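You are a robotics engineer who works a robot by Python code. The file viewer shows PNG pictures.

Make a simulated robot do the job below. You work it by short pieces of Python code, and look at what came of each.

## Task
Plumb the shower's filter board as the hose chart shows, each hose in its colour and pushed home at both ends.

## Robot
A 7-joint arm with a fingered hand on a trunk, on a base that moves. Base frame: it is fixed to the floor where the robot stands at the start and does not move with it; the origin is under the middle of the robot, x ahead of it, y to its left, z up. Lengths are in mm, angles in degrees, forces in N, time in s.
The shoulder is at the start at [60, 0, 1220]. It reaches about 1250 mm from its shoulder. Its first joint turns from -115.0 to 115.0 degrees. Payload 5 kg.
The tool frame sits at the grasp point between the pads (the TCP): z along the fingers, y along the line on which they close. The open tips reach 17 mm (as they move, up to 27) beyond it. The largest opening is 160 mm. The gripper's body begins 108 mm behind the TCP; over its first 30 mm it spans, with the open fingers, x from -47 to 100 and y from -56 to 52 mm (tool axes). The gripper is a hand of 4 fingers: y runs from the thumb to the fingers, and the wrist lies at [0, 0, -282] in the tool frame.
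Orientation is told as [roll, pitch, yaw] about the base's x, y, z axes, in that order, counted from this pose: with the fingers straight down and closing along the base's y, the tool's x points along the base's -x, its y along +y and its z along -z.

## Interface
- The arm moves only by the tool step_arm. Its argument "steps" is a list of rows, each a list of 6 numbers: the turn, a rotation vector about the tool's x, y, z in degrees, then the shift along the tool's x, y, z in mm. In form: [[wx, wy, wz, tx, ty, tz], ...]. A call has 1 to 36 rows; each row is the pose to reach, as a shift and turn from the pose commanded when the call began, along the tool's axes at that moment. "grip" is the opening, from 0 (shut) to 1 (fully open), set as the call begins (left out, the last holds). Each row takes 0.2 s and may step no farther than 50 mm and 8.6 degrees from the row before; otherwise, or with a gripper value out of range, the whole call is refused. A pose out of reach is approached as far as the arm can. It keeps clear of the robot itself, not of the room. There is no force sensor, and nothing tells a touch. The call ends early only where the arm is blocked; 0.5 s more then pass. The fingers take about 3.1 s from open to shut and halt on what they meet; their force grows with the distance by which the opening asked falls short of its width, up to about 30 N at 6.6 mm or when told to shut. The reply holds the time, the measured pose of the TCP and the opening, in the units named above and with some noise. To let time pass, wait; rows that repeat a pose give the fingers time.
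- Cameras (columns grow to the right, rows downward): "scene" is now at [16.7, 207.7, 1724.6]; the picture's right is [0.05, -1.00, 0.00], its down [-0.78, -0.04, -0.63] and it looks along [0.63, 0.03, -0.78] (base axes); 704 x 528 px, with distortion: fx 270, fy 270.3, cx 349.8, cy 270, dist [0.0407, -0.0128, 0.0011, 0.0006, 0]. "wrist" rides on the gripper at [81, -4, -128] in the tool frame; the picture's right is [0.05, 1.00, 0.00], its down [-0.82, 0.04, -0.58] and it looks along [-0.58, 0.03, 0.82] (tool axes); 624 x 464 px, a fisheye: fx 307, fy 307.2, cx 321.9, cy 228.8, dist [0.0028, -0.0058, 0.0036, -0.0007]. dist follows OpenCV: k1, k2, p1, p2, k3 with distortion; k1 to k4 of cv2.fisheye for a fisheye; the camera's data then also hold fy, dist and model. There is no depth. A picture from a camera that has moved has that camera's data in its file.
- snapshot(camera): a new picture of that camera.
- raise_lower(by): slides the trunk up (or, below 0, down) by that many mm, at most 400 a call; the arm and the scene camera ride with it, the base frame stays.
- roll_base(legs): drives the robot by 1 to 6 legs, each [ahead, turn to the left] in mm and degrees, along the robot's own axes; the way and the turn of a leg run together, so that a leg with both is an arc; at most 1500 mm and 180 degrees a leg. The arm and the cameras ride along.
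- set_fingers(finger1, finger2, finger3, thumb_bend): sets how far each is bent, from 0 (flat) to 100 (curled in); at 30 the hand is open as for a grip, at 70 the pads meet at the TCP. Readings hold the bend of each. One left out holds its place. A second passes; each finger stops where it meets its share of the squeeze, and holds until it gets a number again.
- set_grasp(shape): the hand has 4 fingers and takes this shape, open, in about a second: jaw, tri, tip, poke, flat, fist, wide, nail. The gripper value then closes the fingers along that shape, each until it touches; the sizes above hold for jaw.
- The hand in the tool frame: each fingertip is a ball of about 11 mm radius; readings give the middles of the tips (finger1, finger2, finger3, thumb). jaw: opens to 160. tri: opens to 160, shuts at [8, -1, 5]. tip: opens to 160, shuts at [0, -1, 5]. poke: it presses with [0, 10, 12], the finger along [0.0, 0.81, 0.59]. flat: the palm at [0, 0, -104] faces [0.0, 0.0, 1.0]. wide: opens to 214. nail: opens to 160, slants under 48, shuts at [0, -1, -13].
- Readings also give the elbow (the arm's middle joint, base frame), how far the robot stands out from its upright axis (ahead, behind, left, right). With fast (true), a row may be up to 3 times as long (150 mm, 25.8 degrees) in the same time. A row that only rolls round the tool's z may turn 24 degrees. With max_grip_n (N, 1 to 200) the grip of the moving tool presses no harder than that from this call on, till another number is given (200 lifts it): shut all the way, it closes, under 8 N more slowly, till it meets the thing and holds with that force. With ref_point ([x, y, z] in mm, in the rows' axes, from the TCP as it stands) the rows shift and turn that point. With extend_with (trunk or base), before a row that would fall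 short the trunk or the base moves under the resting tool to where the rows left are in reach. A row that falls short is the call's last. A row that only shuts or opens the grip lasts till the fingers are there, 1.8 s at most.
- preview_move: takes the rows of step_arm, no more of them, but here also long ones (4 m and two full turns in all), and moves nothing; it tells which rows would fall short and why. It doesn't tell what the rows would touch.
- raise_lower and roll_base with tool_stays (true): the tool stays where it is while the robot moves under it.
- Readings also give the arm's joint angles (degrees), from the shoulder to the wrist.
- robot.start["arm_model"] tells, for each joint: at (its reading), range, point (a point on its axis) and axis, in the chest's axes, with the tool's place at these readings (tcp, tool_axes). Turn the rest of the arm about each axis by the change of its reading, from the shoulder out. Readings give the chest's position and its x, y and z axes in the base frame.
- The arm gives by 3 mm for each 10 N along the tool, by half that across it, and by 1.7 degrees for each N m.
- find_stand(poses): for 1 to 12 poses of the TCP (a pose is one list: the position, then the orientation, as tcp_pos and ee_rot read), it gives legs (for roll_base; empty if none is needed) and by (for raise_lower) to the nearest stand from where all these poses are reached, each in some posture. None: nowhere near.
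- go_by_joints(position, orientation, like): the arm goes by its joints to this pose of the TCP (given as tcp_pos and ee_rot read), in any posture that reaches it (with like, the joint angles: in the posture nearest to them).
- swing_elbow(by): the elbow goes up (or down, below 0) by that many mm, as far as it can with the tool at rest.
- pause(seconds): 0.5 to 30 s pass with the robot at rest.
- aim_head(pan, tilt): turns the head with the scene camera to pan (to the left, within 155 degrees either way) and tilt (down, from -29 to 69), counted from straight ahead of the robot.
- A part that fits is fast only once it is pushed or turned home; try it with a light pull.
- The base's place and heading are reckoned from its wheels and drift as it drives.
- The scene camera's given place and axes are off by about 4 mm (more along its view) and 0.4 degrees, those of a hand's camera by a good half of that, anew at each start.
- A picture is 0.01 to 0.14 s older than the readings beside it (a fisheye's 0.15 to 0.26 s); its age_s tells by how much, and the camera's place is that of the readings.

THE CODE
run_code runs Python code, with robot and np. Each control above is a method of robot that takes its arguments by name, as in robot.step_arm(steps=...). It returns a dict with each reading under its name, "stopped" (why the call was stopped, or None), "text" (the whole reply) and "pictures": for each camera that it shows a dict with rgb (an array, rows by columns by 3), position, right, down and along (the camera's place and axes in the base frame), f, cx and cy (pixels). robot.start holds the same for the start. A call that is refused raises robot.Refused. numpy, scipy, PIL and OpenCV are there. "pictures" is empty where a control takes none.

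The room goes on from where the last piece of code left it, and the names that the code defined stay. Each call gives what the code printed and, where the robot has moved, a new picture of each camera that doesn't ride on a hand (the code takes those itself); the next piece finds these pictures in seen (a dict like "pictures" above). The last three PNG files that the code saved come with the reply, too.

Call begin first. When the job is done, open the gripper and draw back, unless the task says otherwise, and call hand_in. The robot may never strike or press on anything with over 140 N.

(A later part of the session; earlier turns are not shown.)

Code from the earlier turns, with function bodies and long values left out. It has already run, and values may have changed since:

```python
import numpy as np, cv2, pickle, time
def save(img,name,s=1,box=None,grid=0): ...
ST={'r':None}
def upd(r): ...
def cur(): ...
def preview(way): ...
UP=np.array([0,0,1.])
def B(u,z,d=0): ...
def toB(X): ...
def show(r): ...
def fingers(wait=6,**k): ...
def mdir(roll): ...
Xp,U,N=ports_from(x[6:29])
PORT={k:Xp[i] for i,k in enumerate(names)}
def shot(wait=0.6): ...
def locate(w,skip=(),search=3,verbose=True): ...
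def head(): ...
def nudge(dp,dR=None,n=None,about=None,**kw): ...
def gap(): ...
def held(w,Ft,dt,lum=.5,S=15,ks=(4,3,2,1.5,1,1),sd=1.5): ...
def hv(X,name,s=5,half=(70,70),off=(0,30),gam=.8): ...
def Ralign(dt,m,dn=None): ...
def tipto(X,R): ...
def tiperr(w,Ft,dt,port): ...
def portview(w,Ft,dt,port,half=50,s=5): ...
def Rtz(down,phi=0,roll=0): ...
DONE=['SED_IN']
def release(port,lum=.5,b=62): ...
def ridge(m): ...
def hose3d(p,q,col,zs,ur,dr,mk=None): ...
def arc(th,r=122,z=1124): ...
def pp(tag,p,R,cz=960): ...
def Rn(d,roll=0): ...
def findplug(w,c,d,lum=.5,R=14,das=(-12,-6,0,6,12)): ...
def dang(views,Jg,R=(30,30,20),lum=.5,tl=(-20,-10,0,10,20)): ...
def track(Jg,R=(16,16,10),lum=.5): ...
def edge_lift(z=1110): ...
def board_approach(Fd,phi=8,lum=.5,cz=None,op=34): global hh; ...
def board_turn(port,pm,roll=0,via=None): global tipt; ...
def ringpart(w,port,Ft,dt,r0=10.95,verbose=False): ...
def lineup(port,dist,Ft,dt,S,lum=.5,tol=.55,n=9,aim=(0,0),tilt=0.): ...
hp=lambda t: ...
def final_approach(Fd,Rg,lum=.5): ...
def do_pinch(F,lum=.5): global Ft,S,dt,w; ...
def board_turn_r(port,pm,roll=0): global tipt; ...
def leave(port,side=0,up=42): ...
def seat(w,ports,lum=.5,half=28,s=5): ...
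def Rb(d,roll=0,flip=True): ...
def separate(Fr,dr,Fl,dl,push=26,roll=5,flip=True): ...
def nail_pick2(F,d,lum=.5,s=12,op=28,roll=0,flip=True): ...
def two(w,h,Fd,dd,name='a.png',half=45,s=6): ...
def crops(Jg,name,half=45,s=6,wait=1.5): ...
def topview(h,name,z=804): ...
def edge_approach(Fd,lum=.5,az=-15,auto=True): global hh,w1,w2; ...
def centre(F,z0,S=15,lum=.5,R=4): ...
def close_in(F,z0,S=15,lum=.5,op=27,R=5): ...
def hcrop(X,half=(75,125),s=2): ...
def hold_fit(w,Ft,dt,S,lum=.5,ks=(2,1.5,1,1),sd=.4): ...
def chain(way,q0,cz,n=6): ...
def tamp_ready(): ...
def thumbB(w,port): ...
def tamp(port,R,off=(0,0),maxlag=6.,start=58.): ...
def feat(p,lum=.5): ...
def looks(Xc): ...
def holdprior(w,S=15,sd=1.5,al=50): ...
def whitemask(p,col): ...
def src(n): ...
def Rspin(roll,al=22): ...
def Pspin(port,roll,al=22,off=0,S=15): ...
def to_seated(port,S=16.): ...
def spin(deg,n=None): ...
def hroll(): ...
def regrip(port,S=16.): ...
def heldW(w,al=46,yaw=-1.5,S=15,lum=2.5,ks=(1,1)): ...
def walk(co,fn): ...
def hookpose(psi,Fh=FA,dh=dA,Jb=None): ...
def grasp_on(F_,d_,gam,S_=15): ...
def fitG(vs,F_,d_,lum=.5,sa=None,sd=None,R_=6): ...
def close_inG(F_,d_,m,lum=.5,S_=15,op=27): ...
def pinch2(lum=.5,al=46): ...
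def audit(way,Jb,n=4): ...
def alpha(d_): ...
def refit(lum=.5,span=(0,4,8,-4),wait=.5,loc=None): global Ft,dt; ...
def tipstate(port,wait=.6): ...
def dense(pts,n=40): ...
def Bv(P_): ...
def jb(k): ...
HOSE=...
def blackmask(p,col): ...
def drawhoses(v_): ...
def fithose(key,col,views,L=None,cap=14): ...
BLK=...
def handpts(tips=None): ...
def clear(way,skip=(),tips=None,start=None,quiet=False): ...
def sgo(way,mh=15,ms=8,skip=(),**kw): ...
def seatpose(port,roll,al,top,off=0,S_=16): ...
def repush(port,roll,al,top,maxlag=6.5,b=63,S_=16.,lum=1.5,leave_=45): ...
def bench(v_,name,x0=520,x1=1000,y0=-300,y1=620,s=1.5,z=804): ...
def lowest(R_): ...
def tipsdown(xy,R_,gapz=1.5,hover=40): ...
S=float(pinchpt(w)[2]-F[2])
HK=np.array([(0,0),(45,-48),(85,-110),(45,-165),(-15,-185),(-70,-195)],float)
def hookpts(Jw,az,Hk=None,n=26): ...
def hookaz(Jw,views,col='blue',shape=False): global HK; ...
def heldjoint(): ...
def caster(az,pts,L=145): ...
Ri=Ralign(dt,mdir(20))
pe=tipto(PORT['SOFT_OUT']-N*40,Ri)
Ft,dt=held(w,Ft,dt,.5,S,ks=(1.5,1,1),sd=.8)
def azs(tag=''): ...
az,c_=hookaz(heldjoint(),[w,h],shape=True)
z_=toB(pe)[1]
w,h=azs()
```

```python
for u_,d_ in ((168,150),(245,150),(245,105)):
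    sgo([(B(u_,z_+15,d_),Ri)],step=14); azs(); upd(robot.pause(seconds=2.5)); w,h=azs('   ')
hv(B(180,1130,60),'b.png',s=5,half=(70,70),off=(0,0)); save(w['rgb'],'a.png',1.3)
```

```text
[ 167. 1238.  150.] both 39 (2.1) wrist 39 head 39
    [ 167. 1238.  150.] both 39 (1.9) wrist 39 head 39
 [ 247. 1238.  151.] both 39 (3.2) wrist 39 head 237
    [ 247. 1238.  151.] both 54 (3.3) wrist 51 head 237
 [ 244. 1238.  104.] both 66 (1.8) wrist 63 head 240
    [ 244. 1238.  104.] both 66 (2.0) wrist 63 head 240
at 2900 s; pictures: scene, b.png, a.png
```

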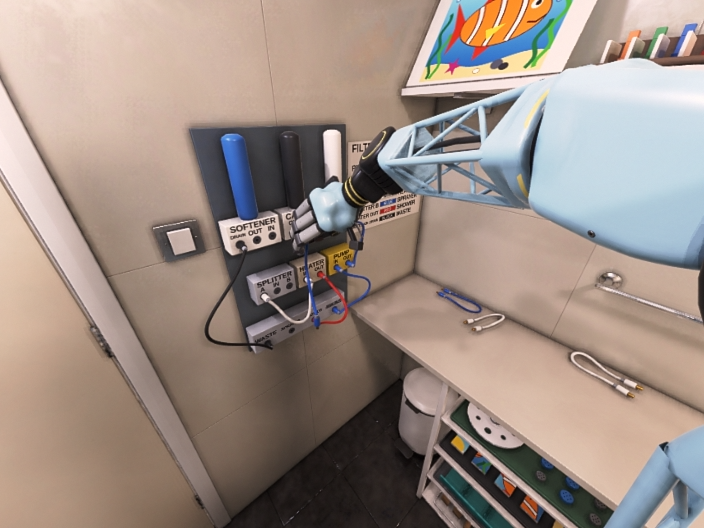

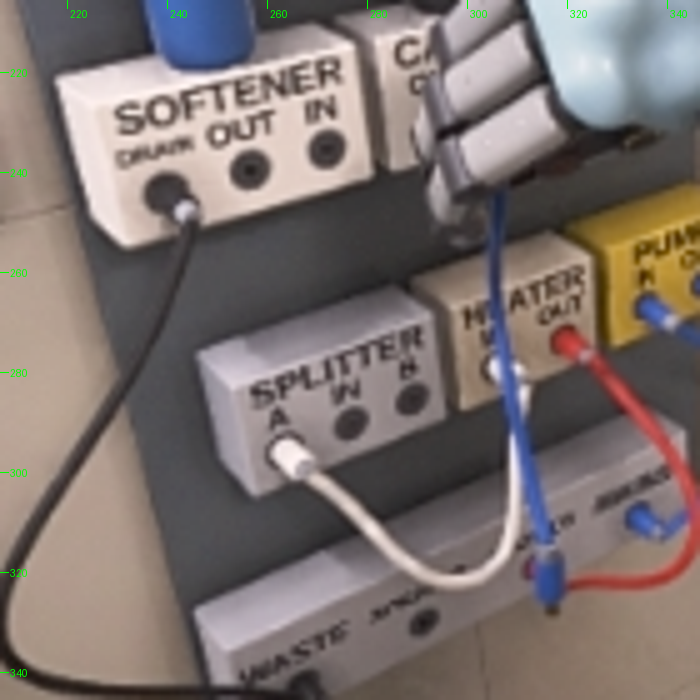

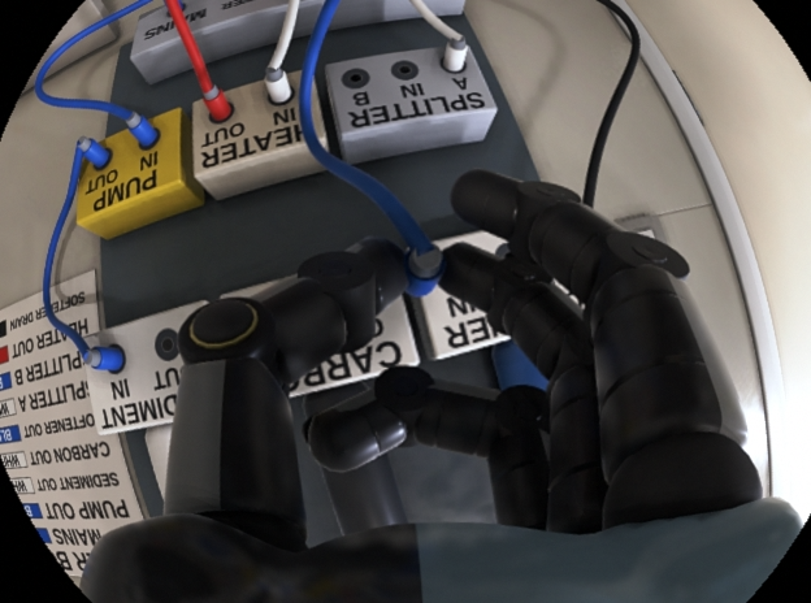

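```python
sgo([(B(215,1362,110),Ri)],step=10); w,h=azs()
sgo([(B(215,1362,74),Ri)],step=6); w,h=azs()
sgo([(B(260,1362,76),Ri)],step=6); w,h=azs()
sgo([(B(295,1362,70),Ri)],step=6); w,h=azs()
hv(B(250,1260,60),'b.png',s=5,half=(70,70),off=(0,0)); save(w['rgb'],'a.png',1.3)
```

```text
[ 216. 1362.  111.] both 93 (1.5) wrist 93 head 96
 [ 215. 1363.   72.] both 96 (1.5) wrist 96 head 96
 [ 260. 1362.   78.] both 117 (1.7) wrist 117 head 123
 [ 293. 1361.   69.] both 150 (1.9) wrist 150 head 156
at 2913 s; pictures: scene, b.png, a.png
```

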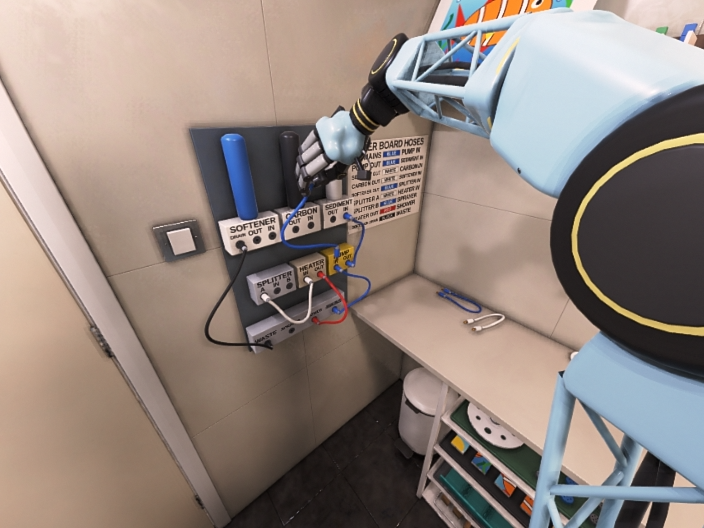

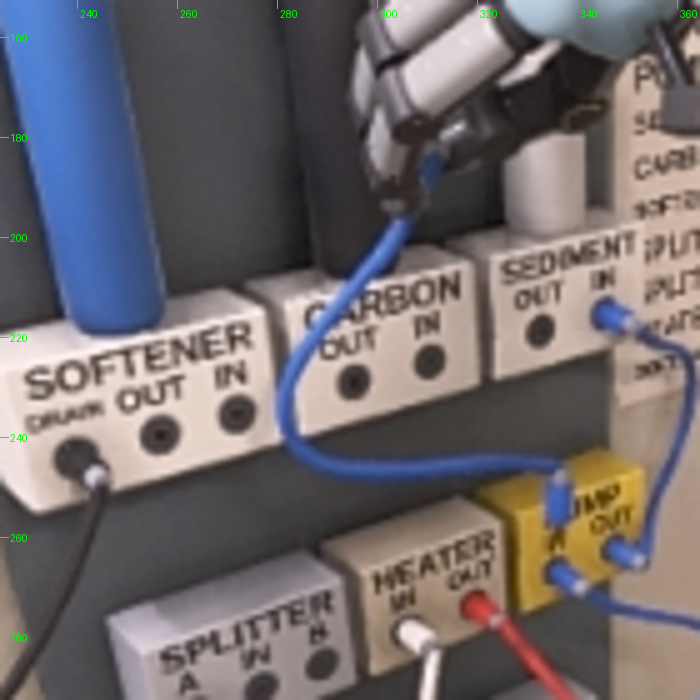

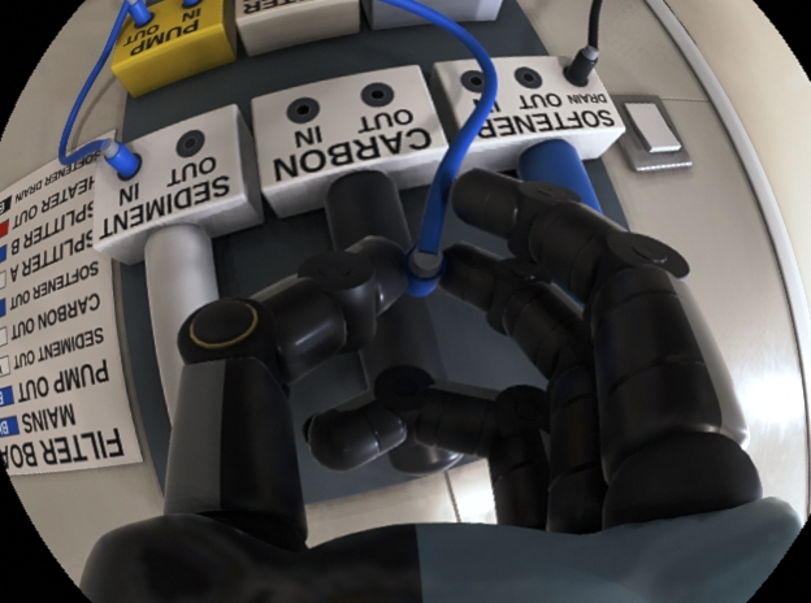

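```python
fingers(finger1=67)
for wp in [(B(235,1310,92),Ri),(B(175,1240,92),Ri),(pe,Ri)]:
    sgo([wp],step=6,mh=10); w,h=azs()
Ft,dt=held(w,Ft,dt,.5,S,ks=(1.5,1,1),sd=.8)
hv(B(180,1130,60),'b.png',s=5,half=(70,70),off=(0,0)); save(w['rgb'],'a.png',1.3)
```

```text
[ 237. 1312.   92.] both 123 (1.7) wrist 123 head 123
 [ 174. 1238.   92.] both 102 (1.6) wrist 102 head 102
 [ 169. 1224.   71.] both 102 (1.6) wrist 102 head 102
fit F [-10.46  -0.68  14.96] d [-0.723, -0.082, 0.686] n 47 med px 0.142 {}
   alpha 46.5 yaw -4.7 s -14.9 off [ 0.37 -0.36  0.35] gap 31.3 tip [-20.58  -1.83  24.57]
at 2928 s; pictures: scene, b.png, a.png
```

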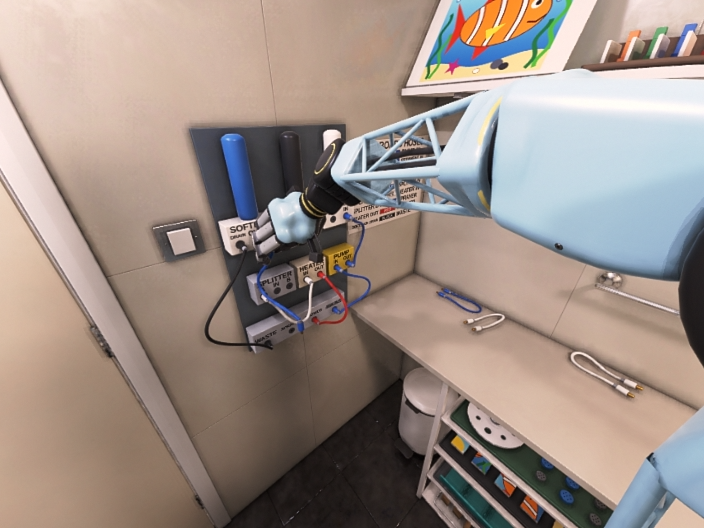

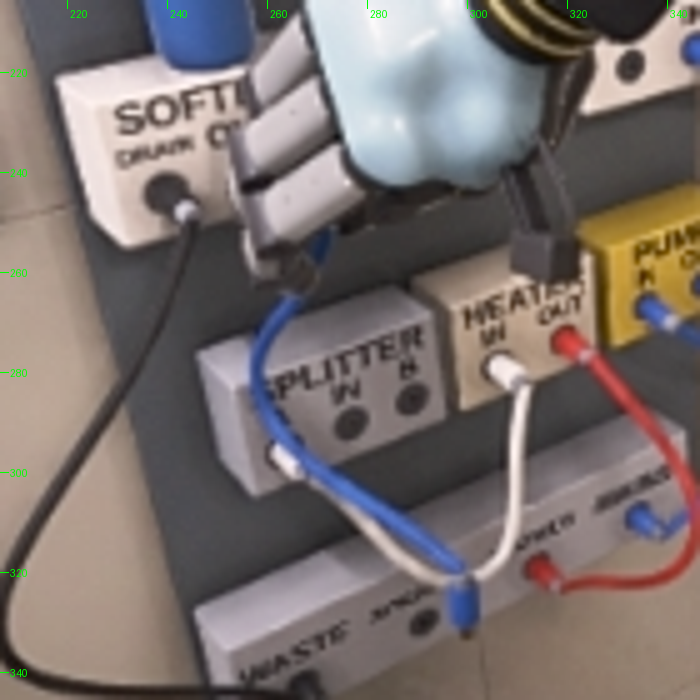

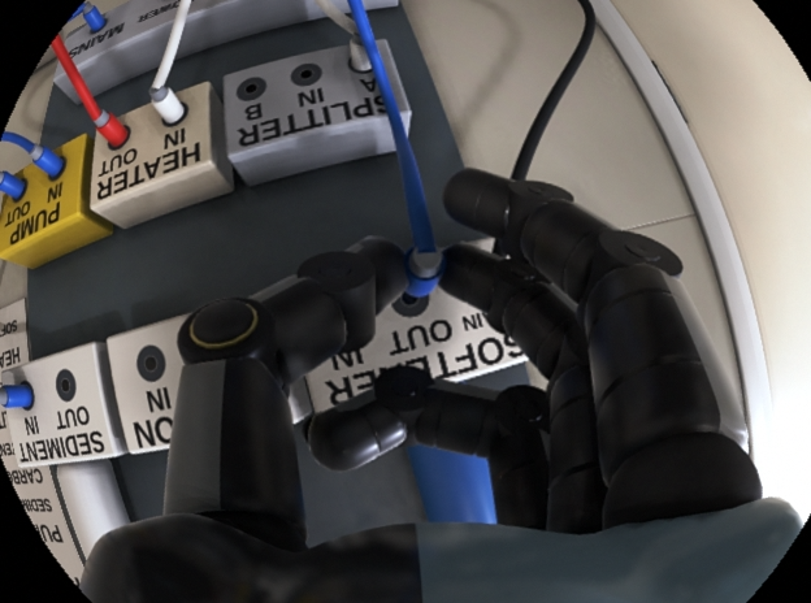

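```python
w,Ft,dt,e=lineup('SOFT_OUT',14,Ft,dt,S,lum=.5,tol=1.)
im1=portview(w,Ft,dt,'SOFT_OUT',half=45,s=5)
w,Ft,dt,e=lineup('SOFT_OUT',3,Ft,dt,S,lum=.5,aim=(0,.2),tol=.6)
print('alpha',alpha(dt))
save(np.hstack([im1,portview(w,Ft,dt,'SOFT_OUT',half=45,s=5)]),'b.png'); save(w['rgb'],'a.png',1.3)
```

```text
tip [ 1.13  1.45 39.53] ang [1.86 1.26] ports 4.5 gap 31.3
  tip [ 1.29  0.76 14.38] ang [-0.54  0.17] ports 4.5 gap 31.3
  tip [-0.24  0.22 14.55] ang [-0.1   0.27] ports 4.5 gap 31.3
  tip [-0.23  0.24 14.54] ang [-0.08  0.34] ports 4.5 gap 31.3
  tip [-0.3  -0.03  2.95] ang [-1.04  0.64] ports 4.5 gap 31.3
alpha 46.95015709027399
at 2937 s; pictures: scene, b.png, a.png
```

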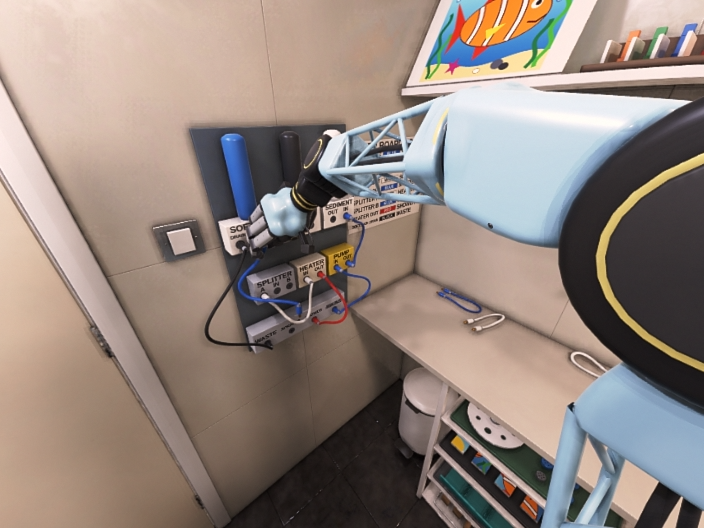

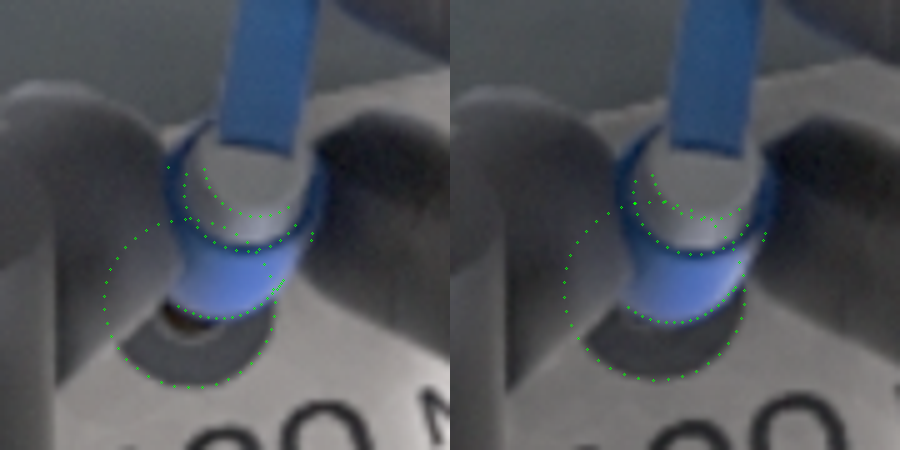

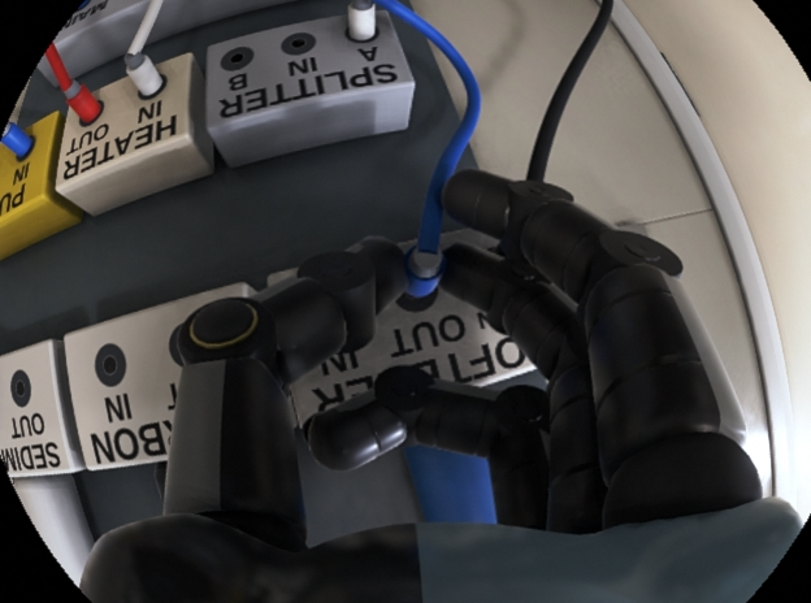

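```python
def pushhome2(port,Ft_,dt_,S_,e0,lum=.5,maxlag=8.):
    ims=[]; cmd=0; F0_,d0_=Ft_.copy(),dt_.copy(); dep=e0; ok=False
    def look():
        nonlocal Ft_,dt_
        w_=locate(shot(),skip=[port]+DONE,verbose=False)
        Ft_,dt_=hold_fit(w_,Ft_,dt_,S_,lum,ks=(1.5,1,1)); e_,an=tiperr(w_,Ft_,dt_,port); e1,_=tiperr(w_,F0_,d0_,port)
        lag=cmd-(e0-e1[2])
        print('  cmd %.1f lag %.1f'%(cmd,lag),'hand',e1,'seen',e_,'ang',an,'gap %.1f'%gap(),'np',w_.get('nports'))
        ims.append(portview(w_,Ft_,dt_,port,half=45,s=3.3)); return w_,e1[2],lag,an
    for i in range(14):
        s_=3. if dep>-8 else 2.2
        nudge(N*s_); cmd+=s_; w_,dep,lag,an=look()
        if dep>-5 and (lag>2.8 or np.abs(an).max()>5): print('  not entering'); break
        if lag>maxlag or dep<-17: ok=dep<-12; break
    if ok:
        back=lag+1.8; nudge(-N*back,n=2); cmd-=back; w_,dep2,lag2,an=look()
        ok=abs(dep2-dep)<1.9; print('  pull test:','fast' if ok else 'MOVED',round(dep2-dep,2))
        nudge(N*(6-lag2),n=2); cmd+=6-lag2; w_,dep,lag,an=look(); nudge(-N*(lag-1.2))
    while len(ims)%4: ims.append(ims[0]*0)
    save(np.vstack([np.hstack(ims[i:i+4]) for i in range(0,len(ims),4)]),'a.png')
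    return ok,w_,Ft_,dt_,lag
for k in range(3): fingers(finger1=0)
show(ST['r'])
w,Ft,dt,e=lineup('SOFT_OUT',3,Ft,dt,S,lum=.5,aim=(0,.2),tol=.6)
ok,w,Ft,dt,lag=pushhome2('SOFT_OUT',Ft,dt,S,e[2],lum=.5); print(ok,lag)
```

```text
fingers 130.7 [1.0, 68.0, 100.0, 67.0] [[29.8, 124.6, -15.0], [0.1, 15.2, 5.7], [-29.6, -24.9, -52.5], [-0.2, -16.0, 2.8]]
  tip [-0.25 -0.15  2.97] ang [-1.1   0.32] ports 4.5 gap 31.3
  cmd 3.0 lag 0.2 hand [ 0.09 -0.6   0.21] seen [ 0.14 -0.55  0.22] ang [-0.99  0.45] gap 31.3 np 4
  cmd 6.0 lag 0.2 hand [-0.19 -0.56 -2.78] seen [-0.02 -0.02 -2.77] ang [-0.75  1.17] gap 31.3 np 3
  cmd 9.0 lag 1.2 hand [-0.53 -0.55 -4.81] seen [-0.21  0.36 -4.77] ang [-0.26  2.09] gap 31.3 np 3
  cmd 12.0 lag 1.1 hand [-0.56 -0.2  -7.94] seen [-0.13  0.52 -7.93] ang [-0.15  1.62] gap 31.3 np 3
  cmd 15.0 lag 2.5 hand [-0.42  0.1  -9.55] seen [-0.22  0.6  -9.52] ang [-0.7   1.34] gap 31.3 np 3
  cmd 17.2 lag 3.4 hand [ -0.34   0.32 -10.88] seen [ -0.23   0.37 -10.87] ang [-0.76  0.17] gap 31.3 np 3
  cmd 19.4 lag 3.0 hand [ -0.39   0.73 -13.41] seen [ -0.32   0.54 -13.41] ang [-0.83  0.09] gap 31.3 np 3
  cmd 21.6 lag 4.7 hand [ -0.15   0.8  -13.91] seen [  0.01   0.45 -13.91] ang [-0.45 -0.78] gap 31.3 np 3
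  cmd 23.8 lag 6.8 hand [ -0.69   0.74 -14.02] seen [ -0.05   0.44 -13.97] ang [-0.37 -0.72] gap 33.0 np 3
  cmd 26.0 lag 9.0 hand [ -0.75   0.48 -14.08] seen [ -0.28   0.43 -14.04] ang [-0.45 -0.2 ] gap 33.0 np 3
  cmd 15.2 lag -0.8 hand [ -1.39   0.11 -13.06] seen [ -0.2    0.54 -13.09] ang [-0.77  1.61] gap 32.8 np 3
  pull test: fast 1.02
  cmd 22.0 lag 5.4 hand [ -0.92  -0.01 -13.68] seen [ -0.34   0.53 -14.12] ang [-1.22  1.51] gap 31.3 np 3
True 5.382471954455173
at 2960 s; pictures: scene, a.png
```

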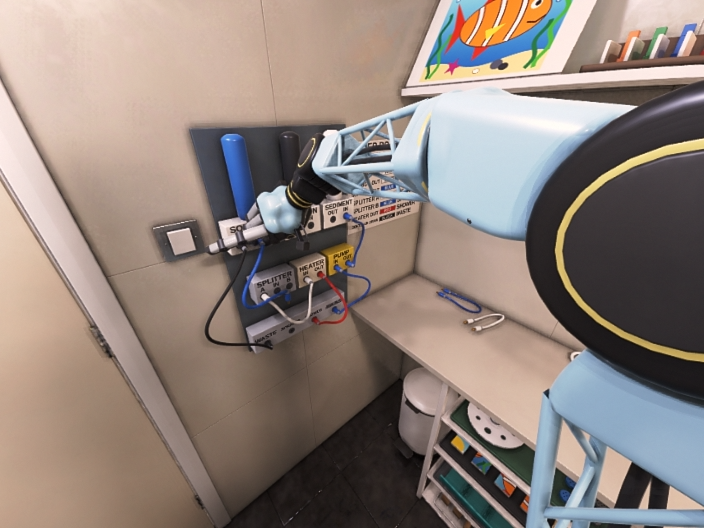

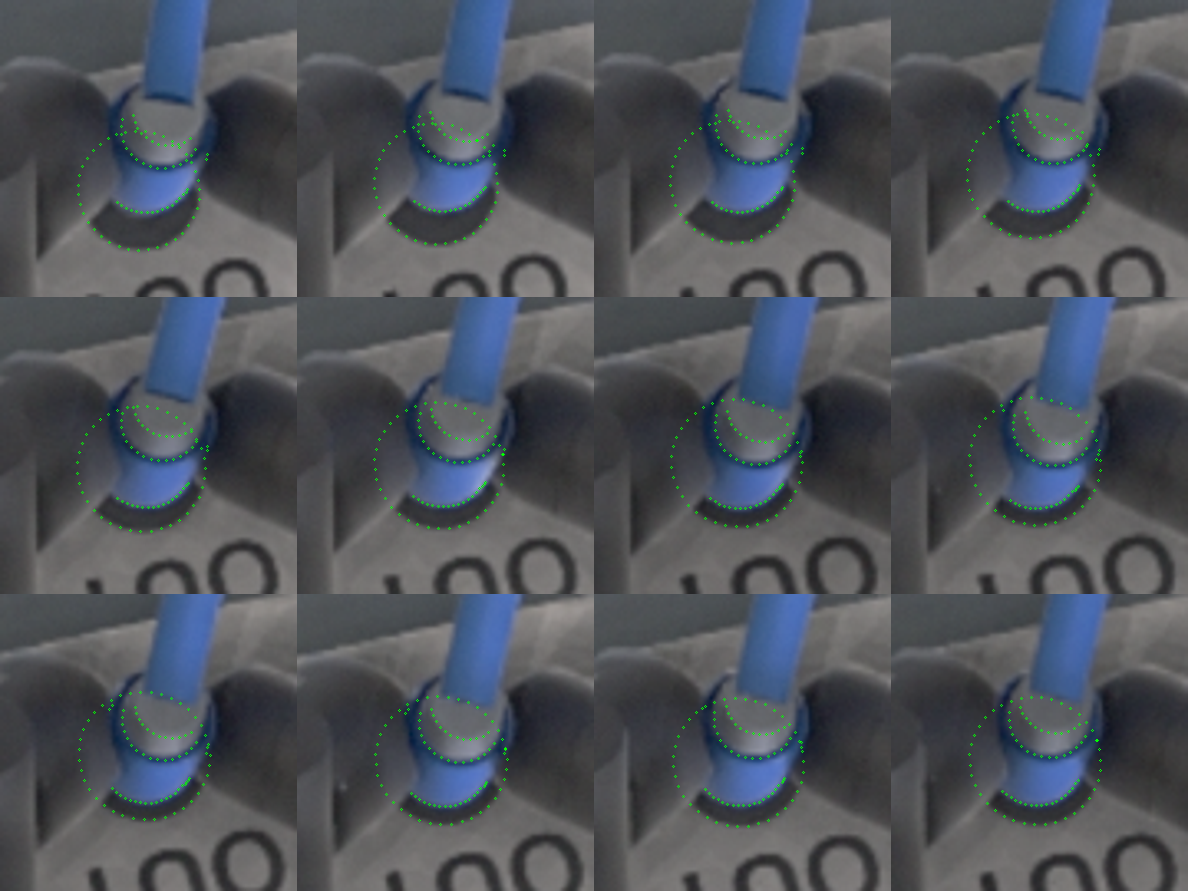

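```python
im=release('SOFT_OUT',.5,b=64)
nudge(mdir(20)*26-N*6,n=4); nudge(-N*50+UP*5,n=4)
sgo([(B(230,1200,135),Rtz(42,10,0))],step=15,ang=6,skip=('SOFT_OUT',))
w=locate(shot(1.5),skip=DONE); h=head(); JS=PORT['SOFT_OUT']-N*32
az,c_=hookaz(JS,[w,h]); print(az%360,c_)
save(w['rgb'],'a.png',1.5); hv(B(180,1100,40),'b.png',s=7,half=(55,55),off=(0,0))
```

```text
seated front face [0.14 0.24 0.18] ang [-0.99  1.04]
ports 3 corr [-0.2  -1.11 -0.11 -0.   -0.   -0.01] res 0.028
201.0 0.644738701375659
at 2968 s; pictures: scene, a.png, b.png
```

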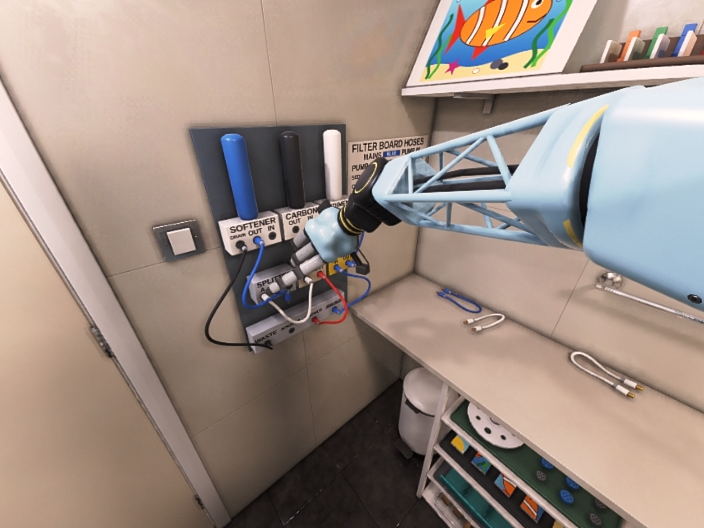

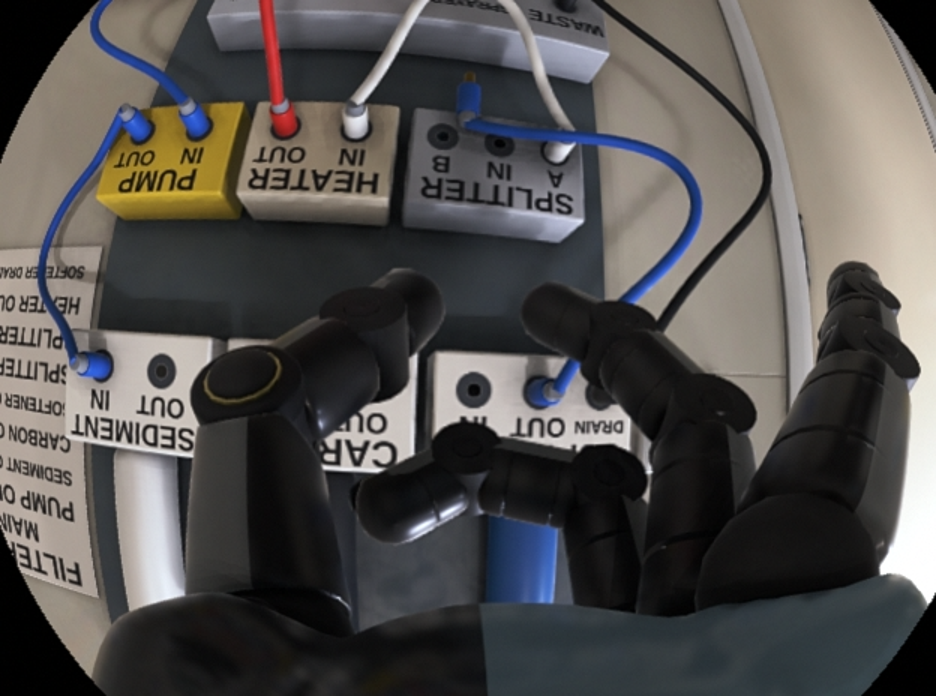

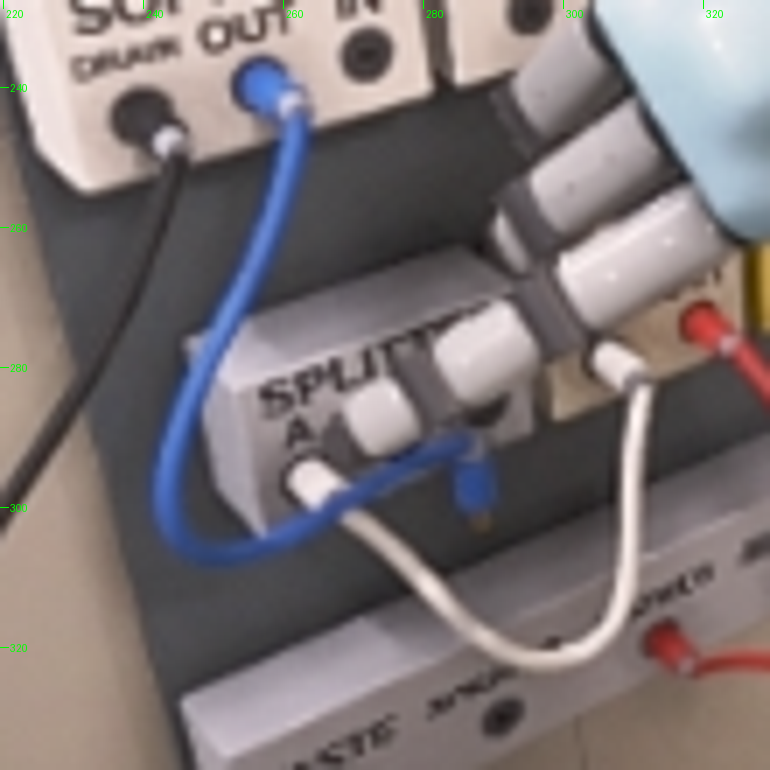

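```python
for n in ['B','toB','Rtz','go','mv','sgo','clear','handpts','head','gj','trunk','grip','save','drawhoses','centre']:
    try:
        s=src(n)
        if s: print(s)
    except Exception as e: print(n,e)
print(HOSE.keys(), HK, JS, toB(JS))
```

```text
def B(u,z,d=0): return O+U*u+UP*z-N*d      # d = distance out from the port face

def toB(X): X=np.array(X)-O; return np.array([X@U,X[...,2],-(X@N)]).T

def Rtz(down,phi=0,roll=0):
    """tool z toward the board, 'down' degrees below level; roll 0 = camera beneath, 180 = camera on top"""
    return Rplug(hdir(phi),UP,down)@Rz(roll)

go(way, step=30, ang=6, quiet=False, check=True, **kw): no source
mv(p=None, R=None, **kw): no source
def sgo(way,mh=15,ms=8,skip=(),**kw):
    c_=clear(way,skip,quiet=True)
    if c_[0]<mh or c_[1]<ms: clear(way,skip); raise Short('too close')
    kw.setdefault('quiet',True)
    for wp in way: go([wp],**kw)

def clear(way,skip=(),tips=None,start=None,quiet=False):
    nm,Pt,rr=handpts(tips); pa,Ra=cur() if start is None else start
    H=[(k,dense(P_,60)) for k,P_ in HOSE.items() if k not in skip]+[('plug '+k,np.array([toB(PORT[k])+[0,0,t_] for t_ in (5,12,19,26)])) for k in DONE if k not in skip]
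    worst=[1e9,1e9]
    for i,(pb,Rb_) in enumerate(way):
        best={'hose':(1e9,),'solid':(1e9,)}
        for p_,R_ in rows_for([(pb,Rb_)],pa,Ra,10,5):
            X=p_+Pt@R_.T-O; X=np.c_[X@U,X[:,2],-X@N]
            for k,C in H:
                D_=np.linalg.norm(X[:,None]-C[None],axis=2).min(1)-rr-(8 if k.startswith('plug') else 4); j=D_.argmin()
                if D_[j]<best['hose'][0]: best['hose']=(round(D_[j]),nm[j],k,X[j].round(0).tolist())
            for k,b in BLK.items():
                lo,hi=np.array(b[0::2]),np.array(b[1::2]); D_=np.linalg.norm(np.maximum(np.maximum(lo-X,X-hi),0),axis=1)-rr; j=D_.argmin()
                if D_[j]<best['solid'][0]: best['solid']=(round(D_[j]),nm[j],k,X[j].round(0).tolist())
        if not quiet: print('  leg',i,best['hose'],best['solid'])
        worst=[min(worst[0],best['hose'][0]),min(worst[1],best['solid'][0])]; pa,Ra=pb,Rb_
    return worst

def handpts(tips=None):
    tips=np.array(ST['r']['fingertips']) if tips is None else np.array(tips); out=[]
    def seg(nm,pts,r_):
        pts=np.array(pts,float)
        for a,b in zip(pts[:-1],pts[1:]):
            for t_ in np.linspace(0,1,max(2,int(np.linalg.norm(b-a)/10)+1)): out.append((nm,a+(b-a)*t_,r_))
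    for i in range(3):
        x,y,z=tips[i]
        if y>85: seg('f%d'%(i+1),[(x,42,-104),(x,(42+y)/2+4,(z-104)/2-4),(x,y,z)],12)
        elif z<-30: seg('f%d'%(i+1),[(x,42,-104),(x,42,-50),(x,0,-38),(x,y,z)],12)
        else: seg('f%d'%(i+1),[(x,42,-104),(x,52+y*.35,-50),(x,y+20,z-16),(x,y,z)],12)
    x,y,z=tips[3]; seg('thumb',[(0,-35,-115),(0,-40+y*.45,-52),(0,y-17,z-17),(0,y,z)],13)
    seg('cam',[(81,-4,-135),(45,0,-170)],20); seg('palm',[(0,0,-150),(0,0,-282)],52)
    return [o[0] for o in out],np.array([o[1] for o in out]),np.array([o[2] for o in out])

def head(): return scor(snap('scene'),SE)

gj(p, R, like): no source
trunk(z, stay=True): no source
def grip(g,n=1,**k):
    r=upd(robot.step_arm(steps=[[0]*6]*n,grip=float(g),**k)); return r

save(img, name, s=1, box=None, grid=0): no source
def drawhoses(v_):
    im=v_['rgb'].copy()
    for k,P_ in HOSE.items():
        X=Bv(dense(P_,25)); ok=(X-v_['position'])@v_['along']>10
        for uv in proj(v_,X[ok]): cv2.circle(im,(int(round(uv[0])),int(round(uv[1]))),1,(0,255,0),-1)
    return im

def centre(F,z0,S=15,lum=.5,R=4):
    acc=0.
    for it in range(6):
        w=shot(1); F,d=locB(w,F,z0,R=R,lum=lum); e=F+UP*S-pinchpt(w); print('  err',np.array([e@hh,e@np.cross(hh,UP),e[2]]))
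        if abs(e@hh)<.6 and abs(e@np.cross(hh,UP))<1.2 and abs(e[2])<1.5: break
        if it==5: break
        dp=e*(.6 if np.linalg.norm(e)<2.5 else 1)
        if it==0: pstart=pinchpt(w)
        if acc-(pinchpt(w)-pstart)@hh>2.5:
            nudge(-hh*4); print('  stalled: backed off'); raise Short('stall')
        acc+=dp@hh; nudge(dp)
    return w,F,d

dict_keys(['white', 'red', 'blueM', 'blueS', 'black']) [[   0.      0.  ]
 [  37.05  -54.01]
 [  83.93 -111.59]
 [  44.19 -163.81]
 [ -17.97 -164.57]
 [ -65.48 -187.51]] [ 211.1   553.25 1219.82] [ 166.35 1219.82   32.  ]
at 2968 s; pictures: none, as the robot has not moved
```

```python
w=shot(); h=head(); show(ST['r'])
save(w['rgb'],'a.png'); 
from PIL import Image
Image.fromarray(h['rgb']).resize((1408,1056),Image.LANCZOS).save('b.png')
print(hookaz(JS,[w,h]))
```

```text
fingers 141.9 [1.0, 64.0, 100.0, 65.0] [[29.7, 125.6, -15.7], [0.4, 22.2, 5.9], [-29.6, -24.9, -52.5], [0.1, -25.8, 5.7]]
(np.float64(-159.0), 0.6310819720037352)
at 2968 s; pictures: scene, a.png, b.png
```

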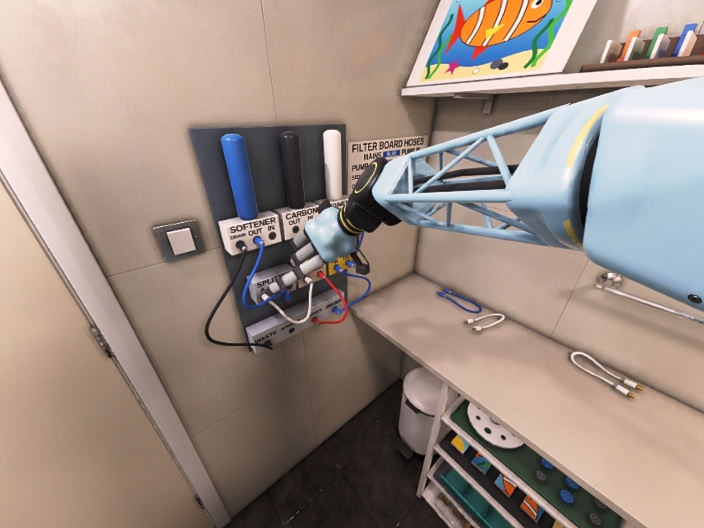

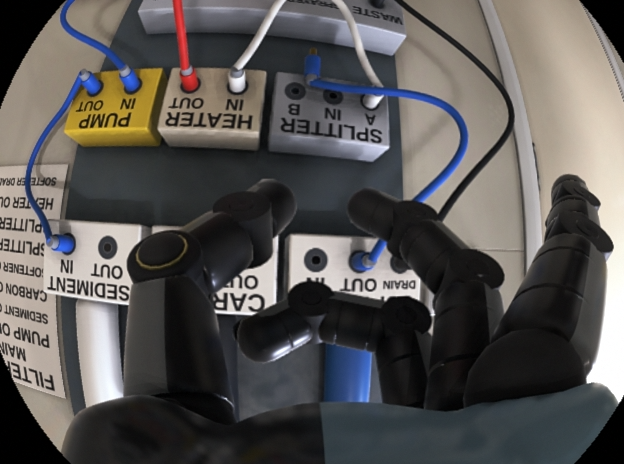

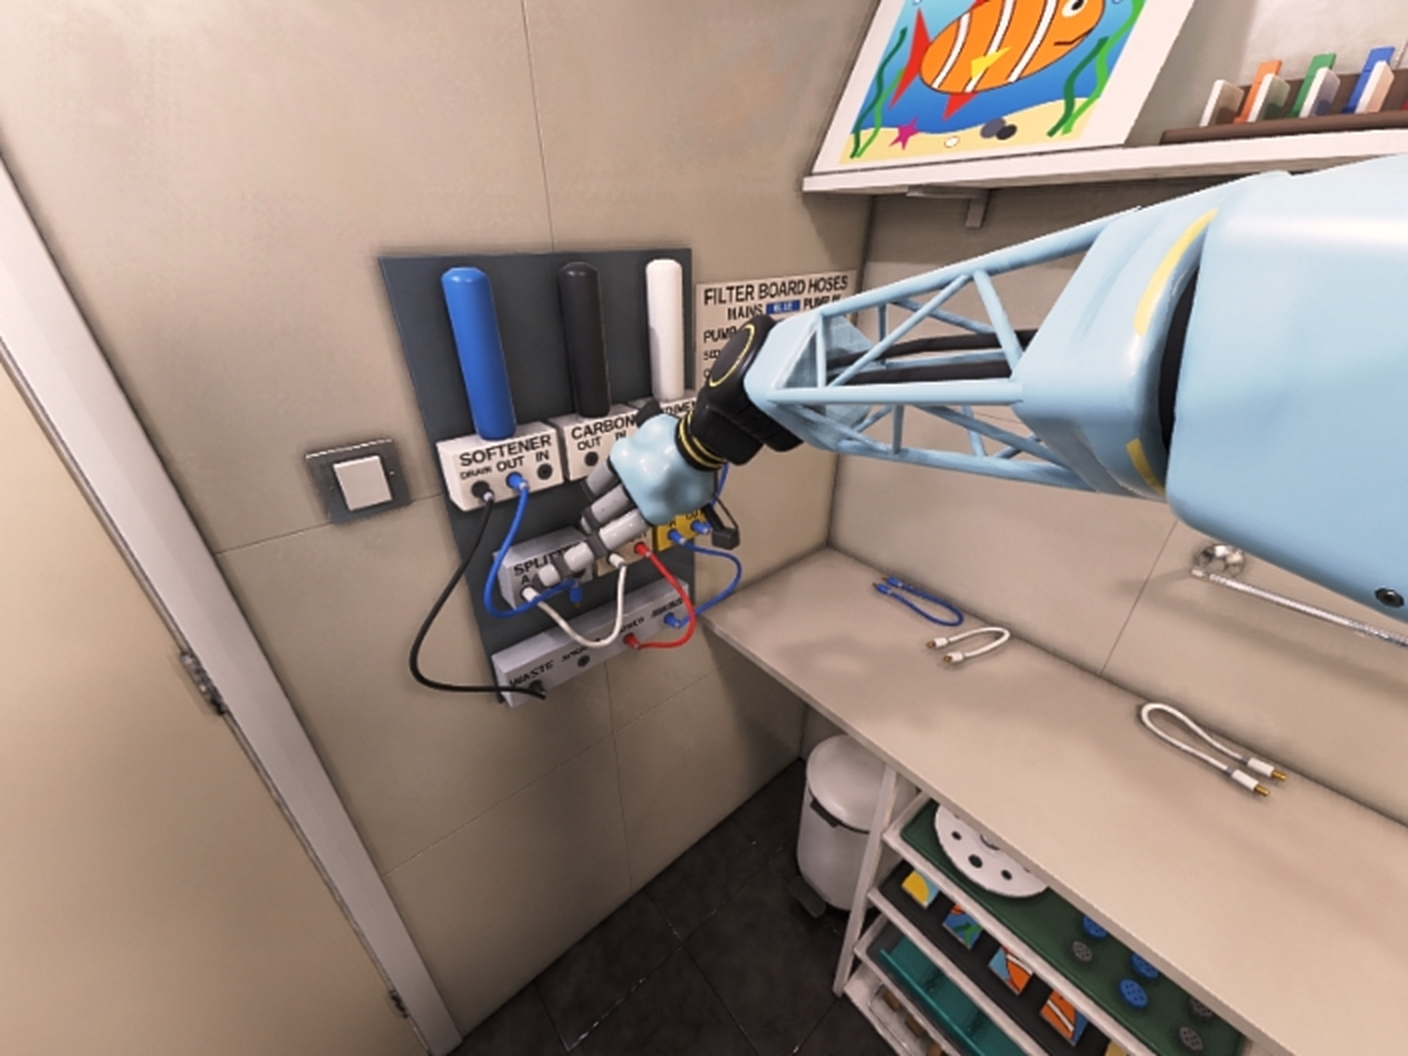

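```python
print(dense(HOSE['black'],14).round(0)); print(dense(HOSE['white'],12).round(0)); print(BLK)
for az in (201,180,160,145,130):
    X=toB(hookpts(JS,az,n=14)); Cb=dense(HOSE['black'],60); Cw=dense(HOSE['white'],60)
    print(az,'apex',X[np.argmin(X[:,0])].round(0),'end',X[-1].round(0),'to black %.0f'%np.linalg.norm(X[:,None]-Cb[None],axis=2).min(),'to white %.0f'%np.linalg.norm(X[:,None]-Cw[None],axis=2).min())
print(toB(hookpts(JS,201,n=14)).round(0))
p,R=cur(); print(toB(p+R@np.array(ST['r']['fingertips'][0])))
```

```text
[[ 123. 1220.   32.]
 [ 108. 1190.   29.]
 [  90. 1160.   27.]
 [  67. 1133.   29.]
 [  38. 1107.   35.]
 [   9. 1083.   42.]
 [ -10. 1059.   48.]
 [ -10. 1033.   50.]
 [   7. 1006.   47.]
 [  34.  978.   42.]
 [  65.  951.   37.]
 [  92.  926.   34.]
 [ 116.  903.   33.]
 [ 138.  880.   32.]]
[[ 156. 1050.   32.]
 [ 168. 1031.   38.]
 [ 179. 1013.   46.]
 [ 189.  994.   59.]
 [ 201.  977.   72.]
 [ 218.  966.   79.]
 [ 242.  963.   75.]
 [ 263.  970.   65.]
 [ 273.  988.   55.]
 [ 278. 1010.   46.]
 [ 286. 1030.   39.]
 [ 296. 1050.   32.]]
{'top': (92, 492, 1199, 1272, -70, 0), 'mid': (125, 495, 1029, 1102, -70, 0), 'bot': (100, 440, 858, 932, -70, 0), 'wall': (-600, 1000, 0, 2000, -200, -60), 'bench': (514.5, 1000, 772, 800, -70, 1200)}
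201 apex [  89. 1101.   62.] end [ 227. 1032.    9.] to black 36 to white 10
180 apex [  83. 1101.   32.] end [ 232. 1032.   32.] to black 21 to white 10
160 apex [  88. 1101.    3.] end [ 228. 1032.   54.] to black 29 to white 10
145 apex [  98. 1101.  -16.] end [ 220. 1032.   70.] to black 40 to white 10
130 apex [ 113. 1101.  -32.] end [ 208. 1032.   82.] to black 42 to white 11
[[ 166. 1220.   32.]
 [ 155. 1199.   36.]
 [ 142. 1179.   41.]
 [ 126. 1159.   48.]
 [ 107. 1141.   55.]
 [  92. 1122.   61.]
 [  89. 1101.   62.]
 [  99. 1077.   58.]
 [ 118. 1060.   51.]
 [ 140. 1053.   42.]
 [ 164. 1055.   33.]
 [ 186. 1055.   24.]
 [ 207. 1046.   16.]
 [ 227. 1032.    9.]]
[ 110.75 1187.73  183.09]
at 2968 s; pictures: none, as the robot has not moved
```

```python
fingers(finger1=64,thumb_bend=10); show(ST['r'])
t2=np.array(ST['r']['fingertips'][1]); Rp=Rtz(22,5,0)
def f2at(u,z,d,R=None):
    R=Rp if R is None else R
    return (B(u,z,d)-R@t2,R)
HOSE['blue2']=toB(hookpts(JS,201,n=8))
way=[f2at(120,1130,135),f2at(88,1103,100)]
print(clear(way))
print(clear([f2at(84,1103,47),f2at(88,1103,18),f2at(97,1103,3)],skip=['blue2'],start=way[-1]))
print(preview(way) if False else '')
```

```text
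fingers 125.1 [64.0, 64.0, 100.0, 24.0] [[29.3, 22.5, 5.4], [0.4, 22.2, 5.9], [-29.6, -24.9, -52.5], [-0.4, -112.8, -7.8]]
  leg 0 (64, 'f2', 'blue2', [120.0, 1130.0, 135.0]) (105, 'thumb', 'top', [333.0, 1198.0, 118.0])
  leg 1 (22, 'f2', 'blue2', [88.0, 1103.0, 100.0]) (88, 'thumb', 'mid', [224.0, 1109.0, 101.0])
[22, 88]
  leg 0 (19, 'f2', 'black', [75.0, 1106.0, 55.0]) (35, 'thumb', 'mid', [220.0, 1109.0, 48.0])
  leg 1 (3, 'f2', 'black', [69.0, 1109.0, 35.0]) (7, 'thumb', 'mid', [224.0, 1109.0, 19.0])
  leg 2 (-1, 'f3', 'black', [91.0, 1151.0, 41.0]) (-5, 'thumb', 'mid', [233.0, 1109.0, 4.0])
[-1, -5]
at 2972 s; pictures: scene
```

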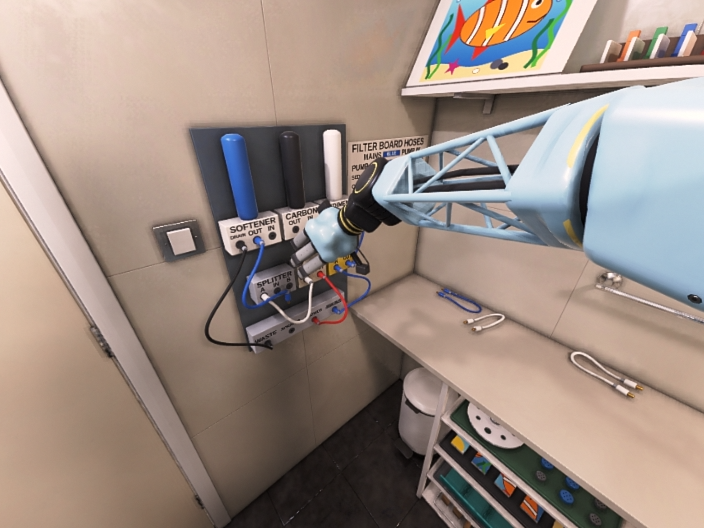

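```python
fingers(thumb_bend=0); fingers(thumb_bend=0); show(ST['r'])
Rp=Rtz(18,0,0)
way=[f2at(120,1125,135),f2at(90,1097,95)]
print(clear([f2at(86,1097,47),f2at(90,1097,18),f2at(99,1097,5)],skip=['blue2'],start=way[-1]))
sgo(way,mh=12)
w=shot(); h=head(); print(hookaz(JS,[w,h]))
save(w['rgb'],'a.png'); Image.fromarray(h['rgb'][170:380,170:420]).resize((1000,840),Image.LANCZOS).save('b.png')
```

```text
fingers 130.1 [64.0, 64.0, 100.0, 30.0] [[29.3, 22.5, 5.4], [0.4, 22.2, 5.9], [-29.6, -24.9, -52.5], [0.0, -118.4, -11.5]]
  leg 0 (22, 'f2', 'black', [66.0, 1102.0, 62.0]) (49, 'f2', 'mid', [86.0, 1097.0, 47.0])
  leg 1 (6, 'f2', 'black', [66.0, 1105.0, 43.0]) (21, 'thumb', 'mid', [231.0, 1103.0, 34.0])
  leg 2 (5, 'f3', 'black', [79.0, 1143.0, 49.0]) (8, 'thumb', 'mid', [240.0, 1103.0, 21.0])
[5, 8]
Traceback (most recent call last):
  File "code333", line 5, in <module>
    sgo(way,mh=12)
    ~~~^^^^^^^^^^^
  File "code290", line 52, in sgo
    for wp in way: go([wp],**kw)
                   ~~^^^^^^^^^^^
Short: preview: would fall short: row 1 (row 1: the arm would meet the robot's body; short by 57.0 mm and 12.0 degrees; another posture of the arm reaches the last pose; with extend_with the robot looks for a place from which the rows are in reach)
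at 2977 s; pictures: scene
```

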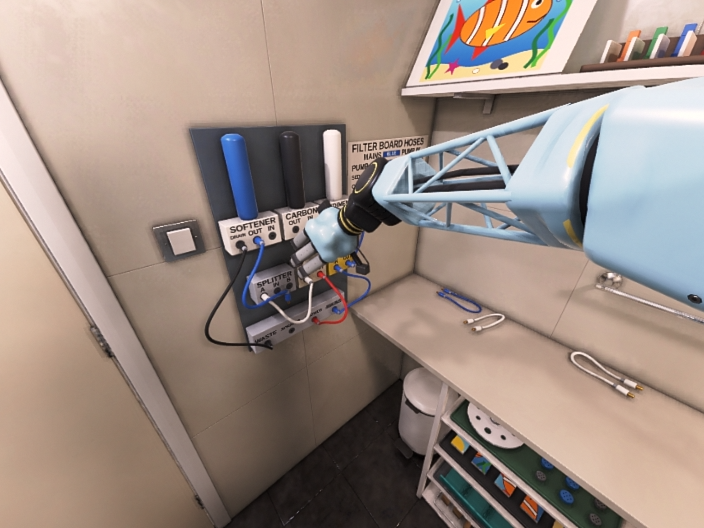

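```python
fingers(finger1=0,finger2=0,thumb_bend=64); fingers(finger1=0,finger2=0); show(ST['r'])
t2=np.array(ST['r']['fingertips'][3])
print(ST['r']['joints'] if 'joints' in ST['r'] else ST['r'].keys())
for dn,ph in ((30,25),(25,30),(35,20),(30,35)):
    Rp=Rtz(dn,ph,0); way=[f2at(150,1150,120),f2at(92,1100,92),f2at(85,1100,47),f2at(89,1100,18),f2at(99,1100,3)]
    print(dn,ph,clear(way,skip=['blue2'],quiet=True),preview(way))
```

```text
fingers 140.1 [0.0, 0.0, 100.0, 64.0] [[30.0, 126.2, -15.8], [-0.7, 126.1, -17.2], [-29.6, -24.9, -52.5], [-0.3, -24.7, 3.6]]
dict_keys(['stopped', 'text', 'clock', 'tcp_pos', 'ee_rot', 'opening', 'shape', 'bend', 'fingertips', 'joint angles', 'elbow', 'trunk travel left (down, up)', 'robot x, y, heading', 'stands out', 'chest position', 'chest axes', 'head pan, tilt', 'pictures'])
30 25 [-9, -1] would fall short: row 1, 2, 3, 4, 5 (row 1: the arm would meet the robot's body; short by 33.0 mm and 6.0 degrees; another posture of the arm reaches the last pose; with extend_with the robot looks for a place from which the rows are in reach)
fingertips at the last pose, as now bent (base frame): [[18.0, 501.0, 1084.0], [13.0, 515.0, 1110.0], [160.0, 552.0, 1154.0], [148.0, 585.0, 1100.0]]
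25 30 [-2, -3] would fall short: row 1, 2, 3, 4, 5 (row 1: the arm would meet the robot's body; short by 53.0 mm and 13.0 degrees; another posture of the arm reaches the last pose; with extend_with the robot looks for a place from which the rows are in reach)
fingertips at the last pose, as now bent (base frame): [[25.0, 492.0, 1081.0], [20.0, 502.0, 1109.0], [164.0, 550.0, 1151.0], [148.0, 585.0, 1100.0]]
35 20 [-15, 1] would fall short: row 2, 3, 4, 5 (row 2: the arm would meet the robot's body; short by 30.0 mm and 0.0 degrees; another posture of the arm reaches the last pose; with extend_with the robot looks for a place from which the rows are in reach)
fingertips at the last pose, as now bent (base frame): [[11.0, 512.0, 1087.0], [7.0, 528.0, 1112.0], [156.0, 556.0, 1157.0], [148.0, 585.0, 1100.0]]
30 35 [-4, -4] would fall short: row 1, 2, 3, 4, 5 (row 1: the arm would meet the robot's body; short by 47.0 mm and 12.0 degrees; another posture of the arm reaches the last pose; with extend_with the robot looks for a place from which the rows are in reach)
fingertips at the last pose, as now bent (base frame): [[34.0, 480.0, 1084.0], [27.0, 492.0, 1110.0], [165.0, 555.0, 1154.0], [148.0, 585.0, 1100.0]]
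at 2982 s; pictures: scene
```

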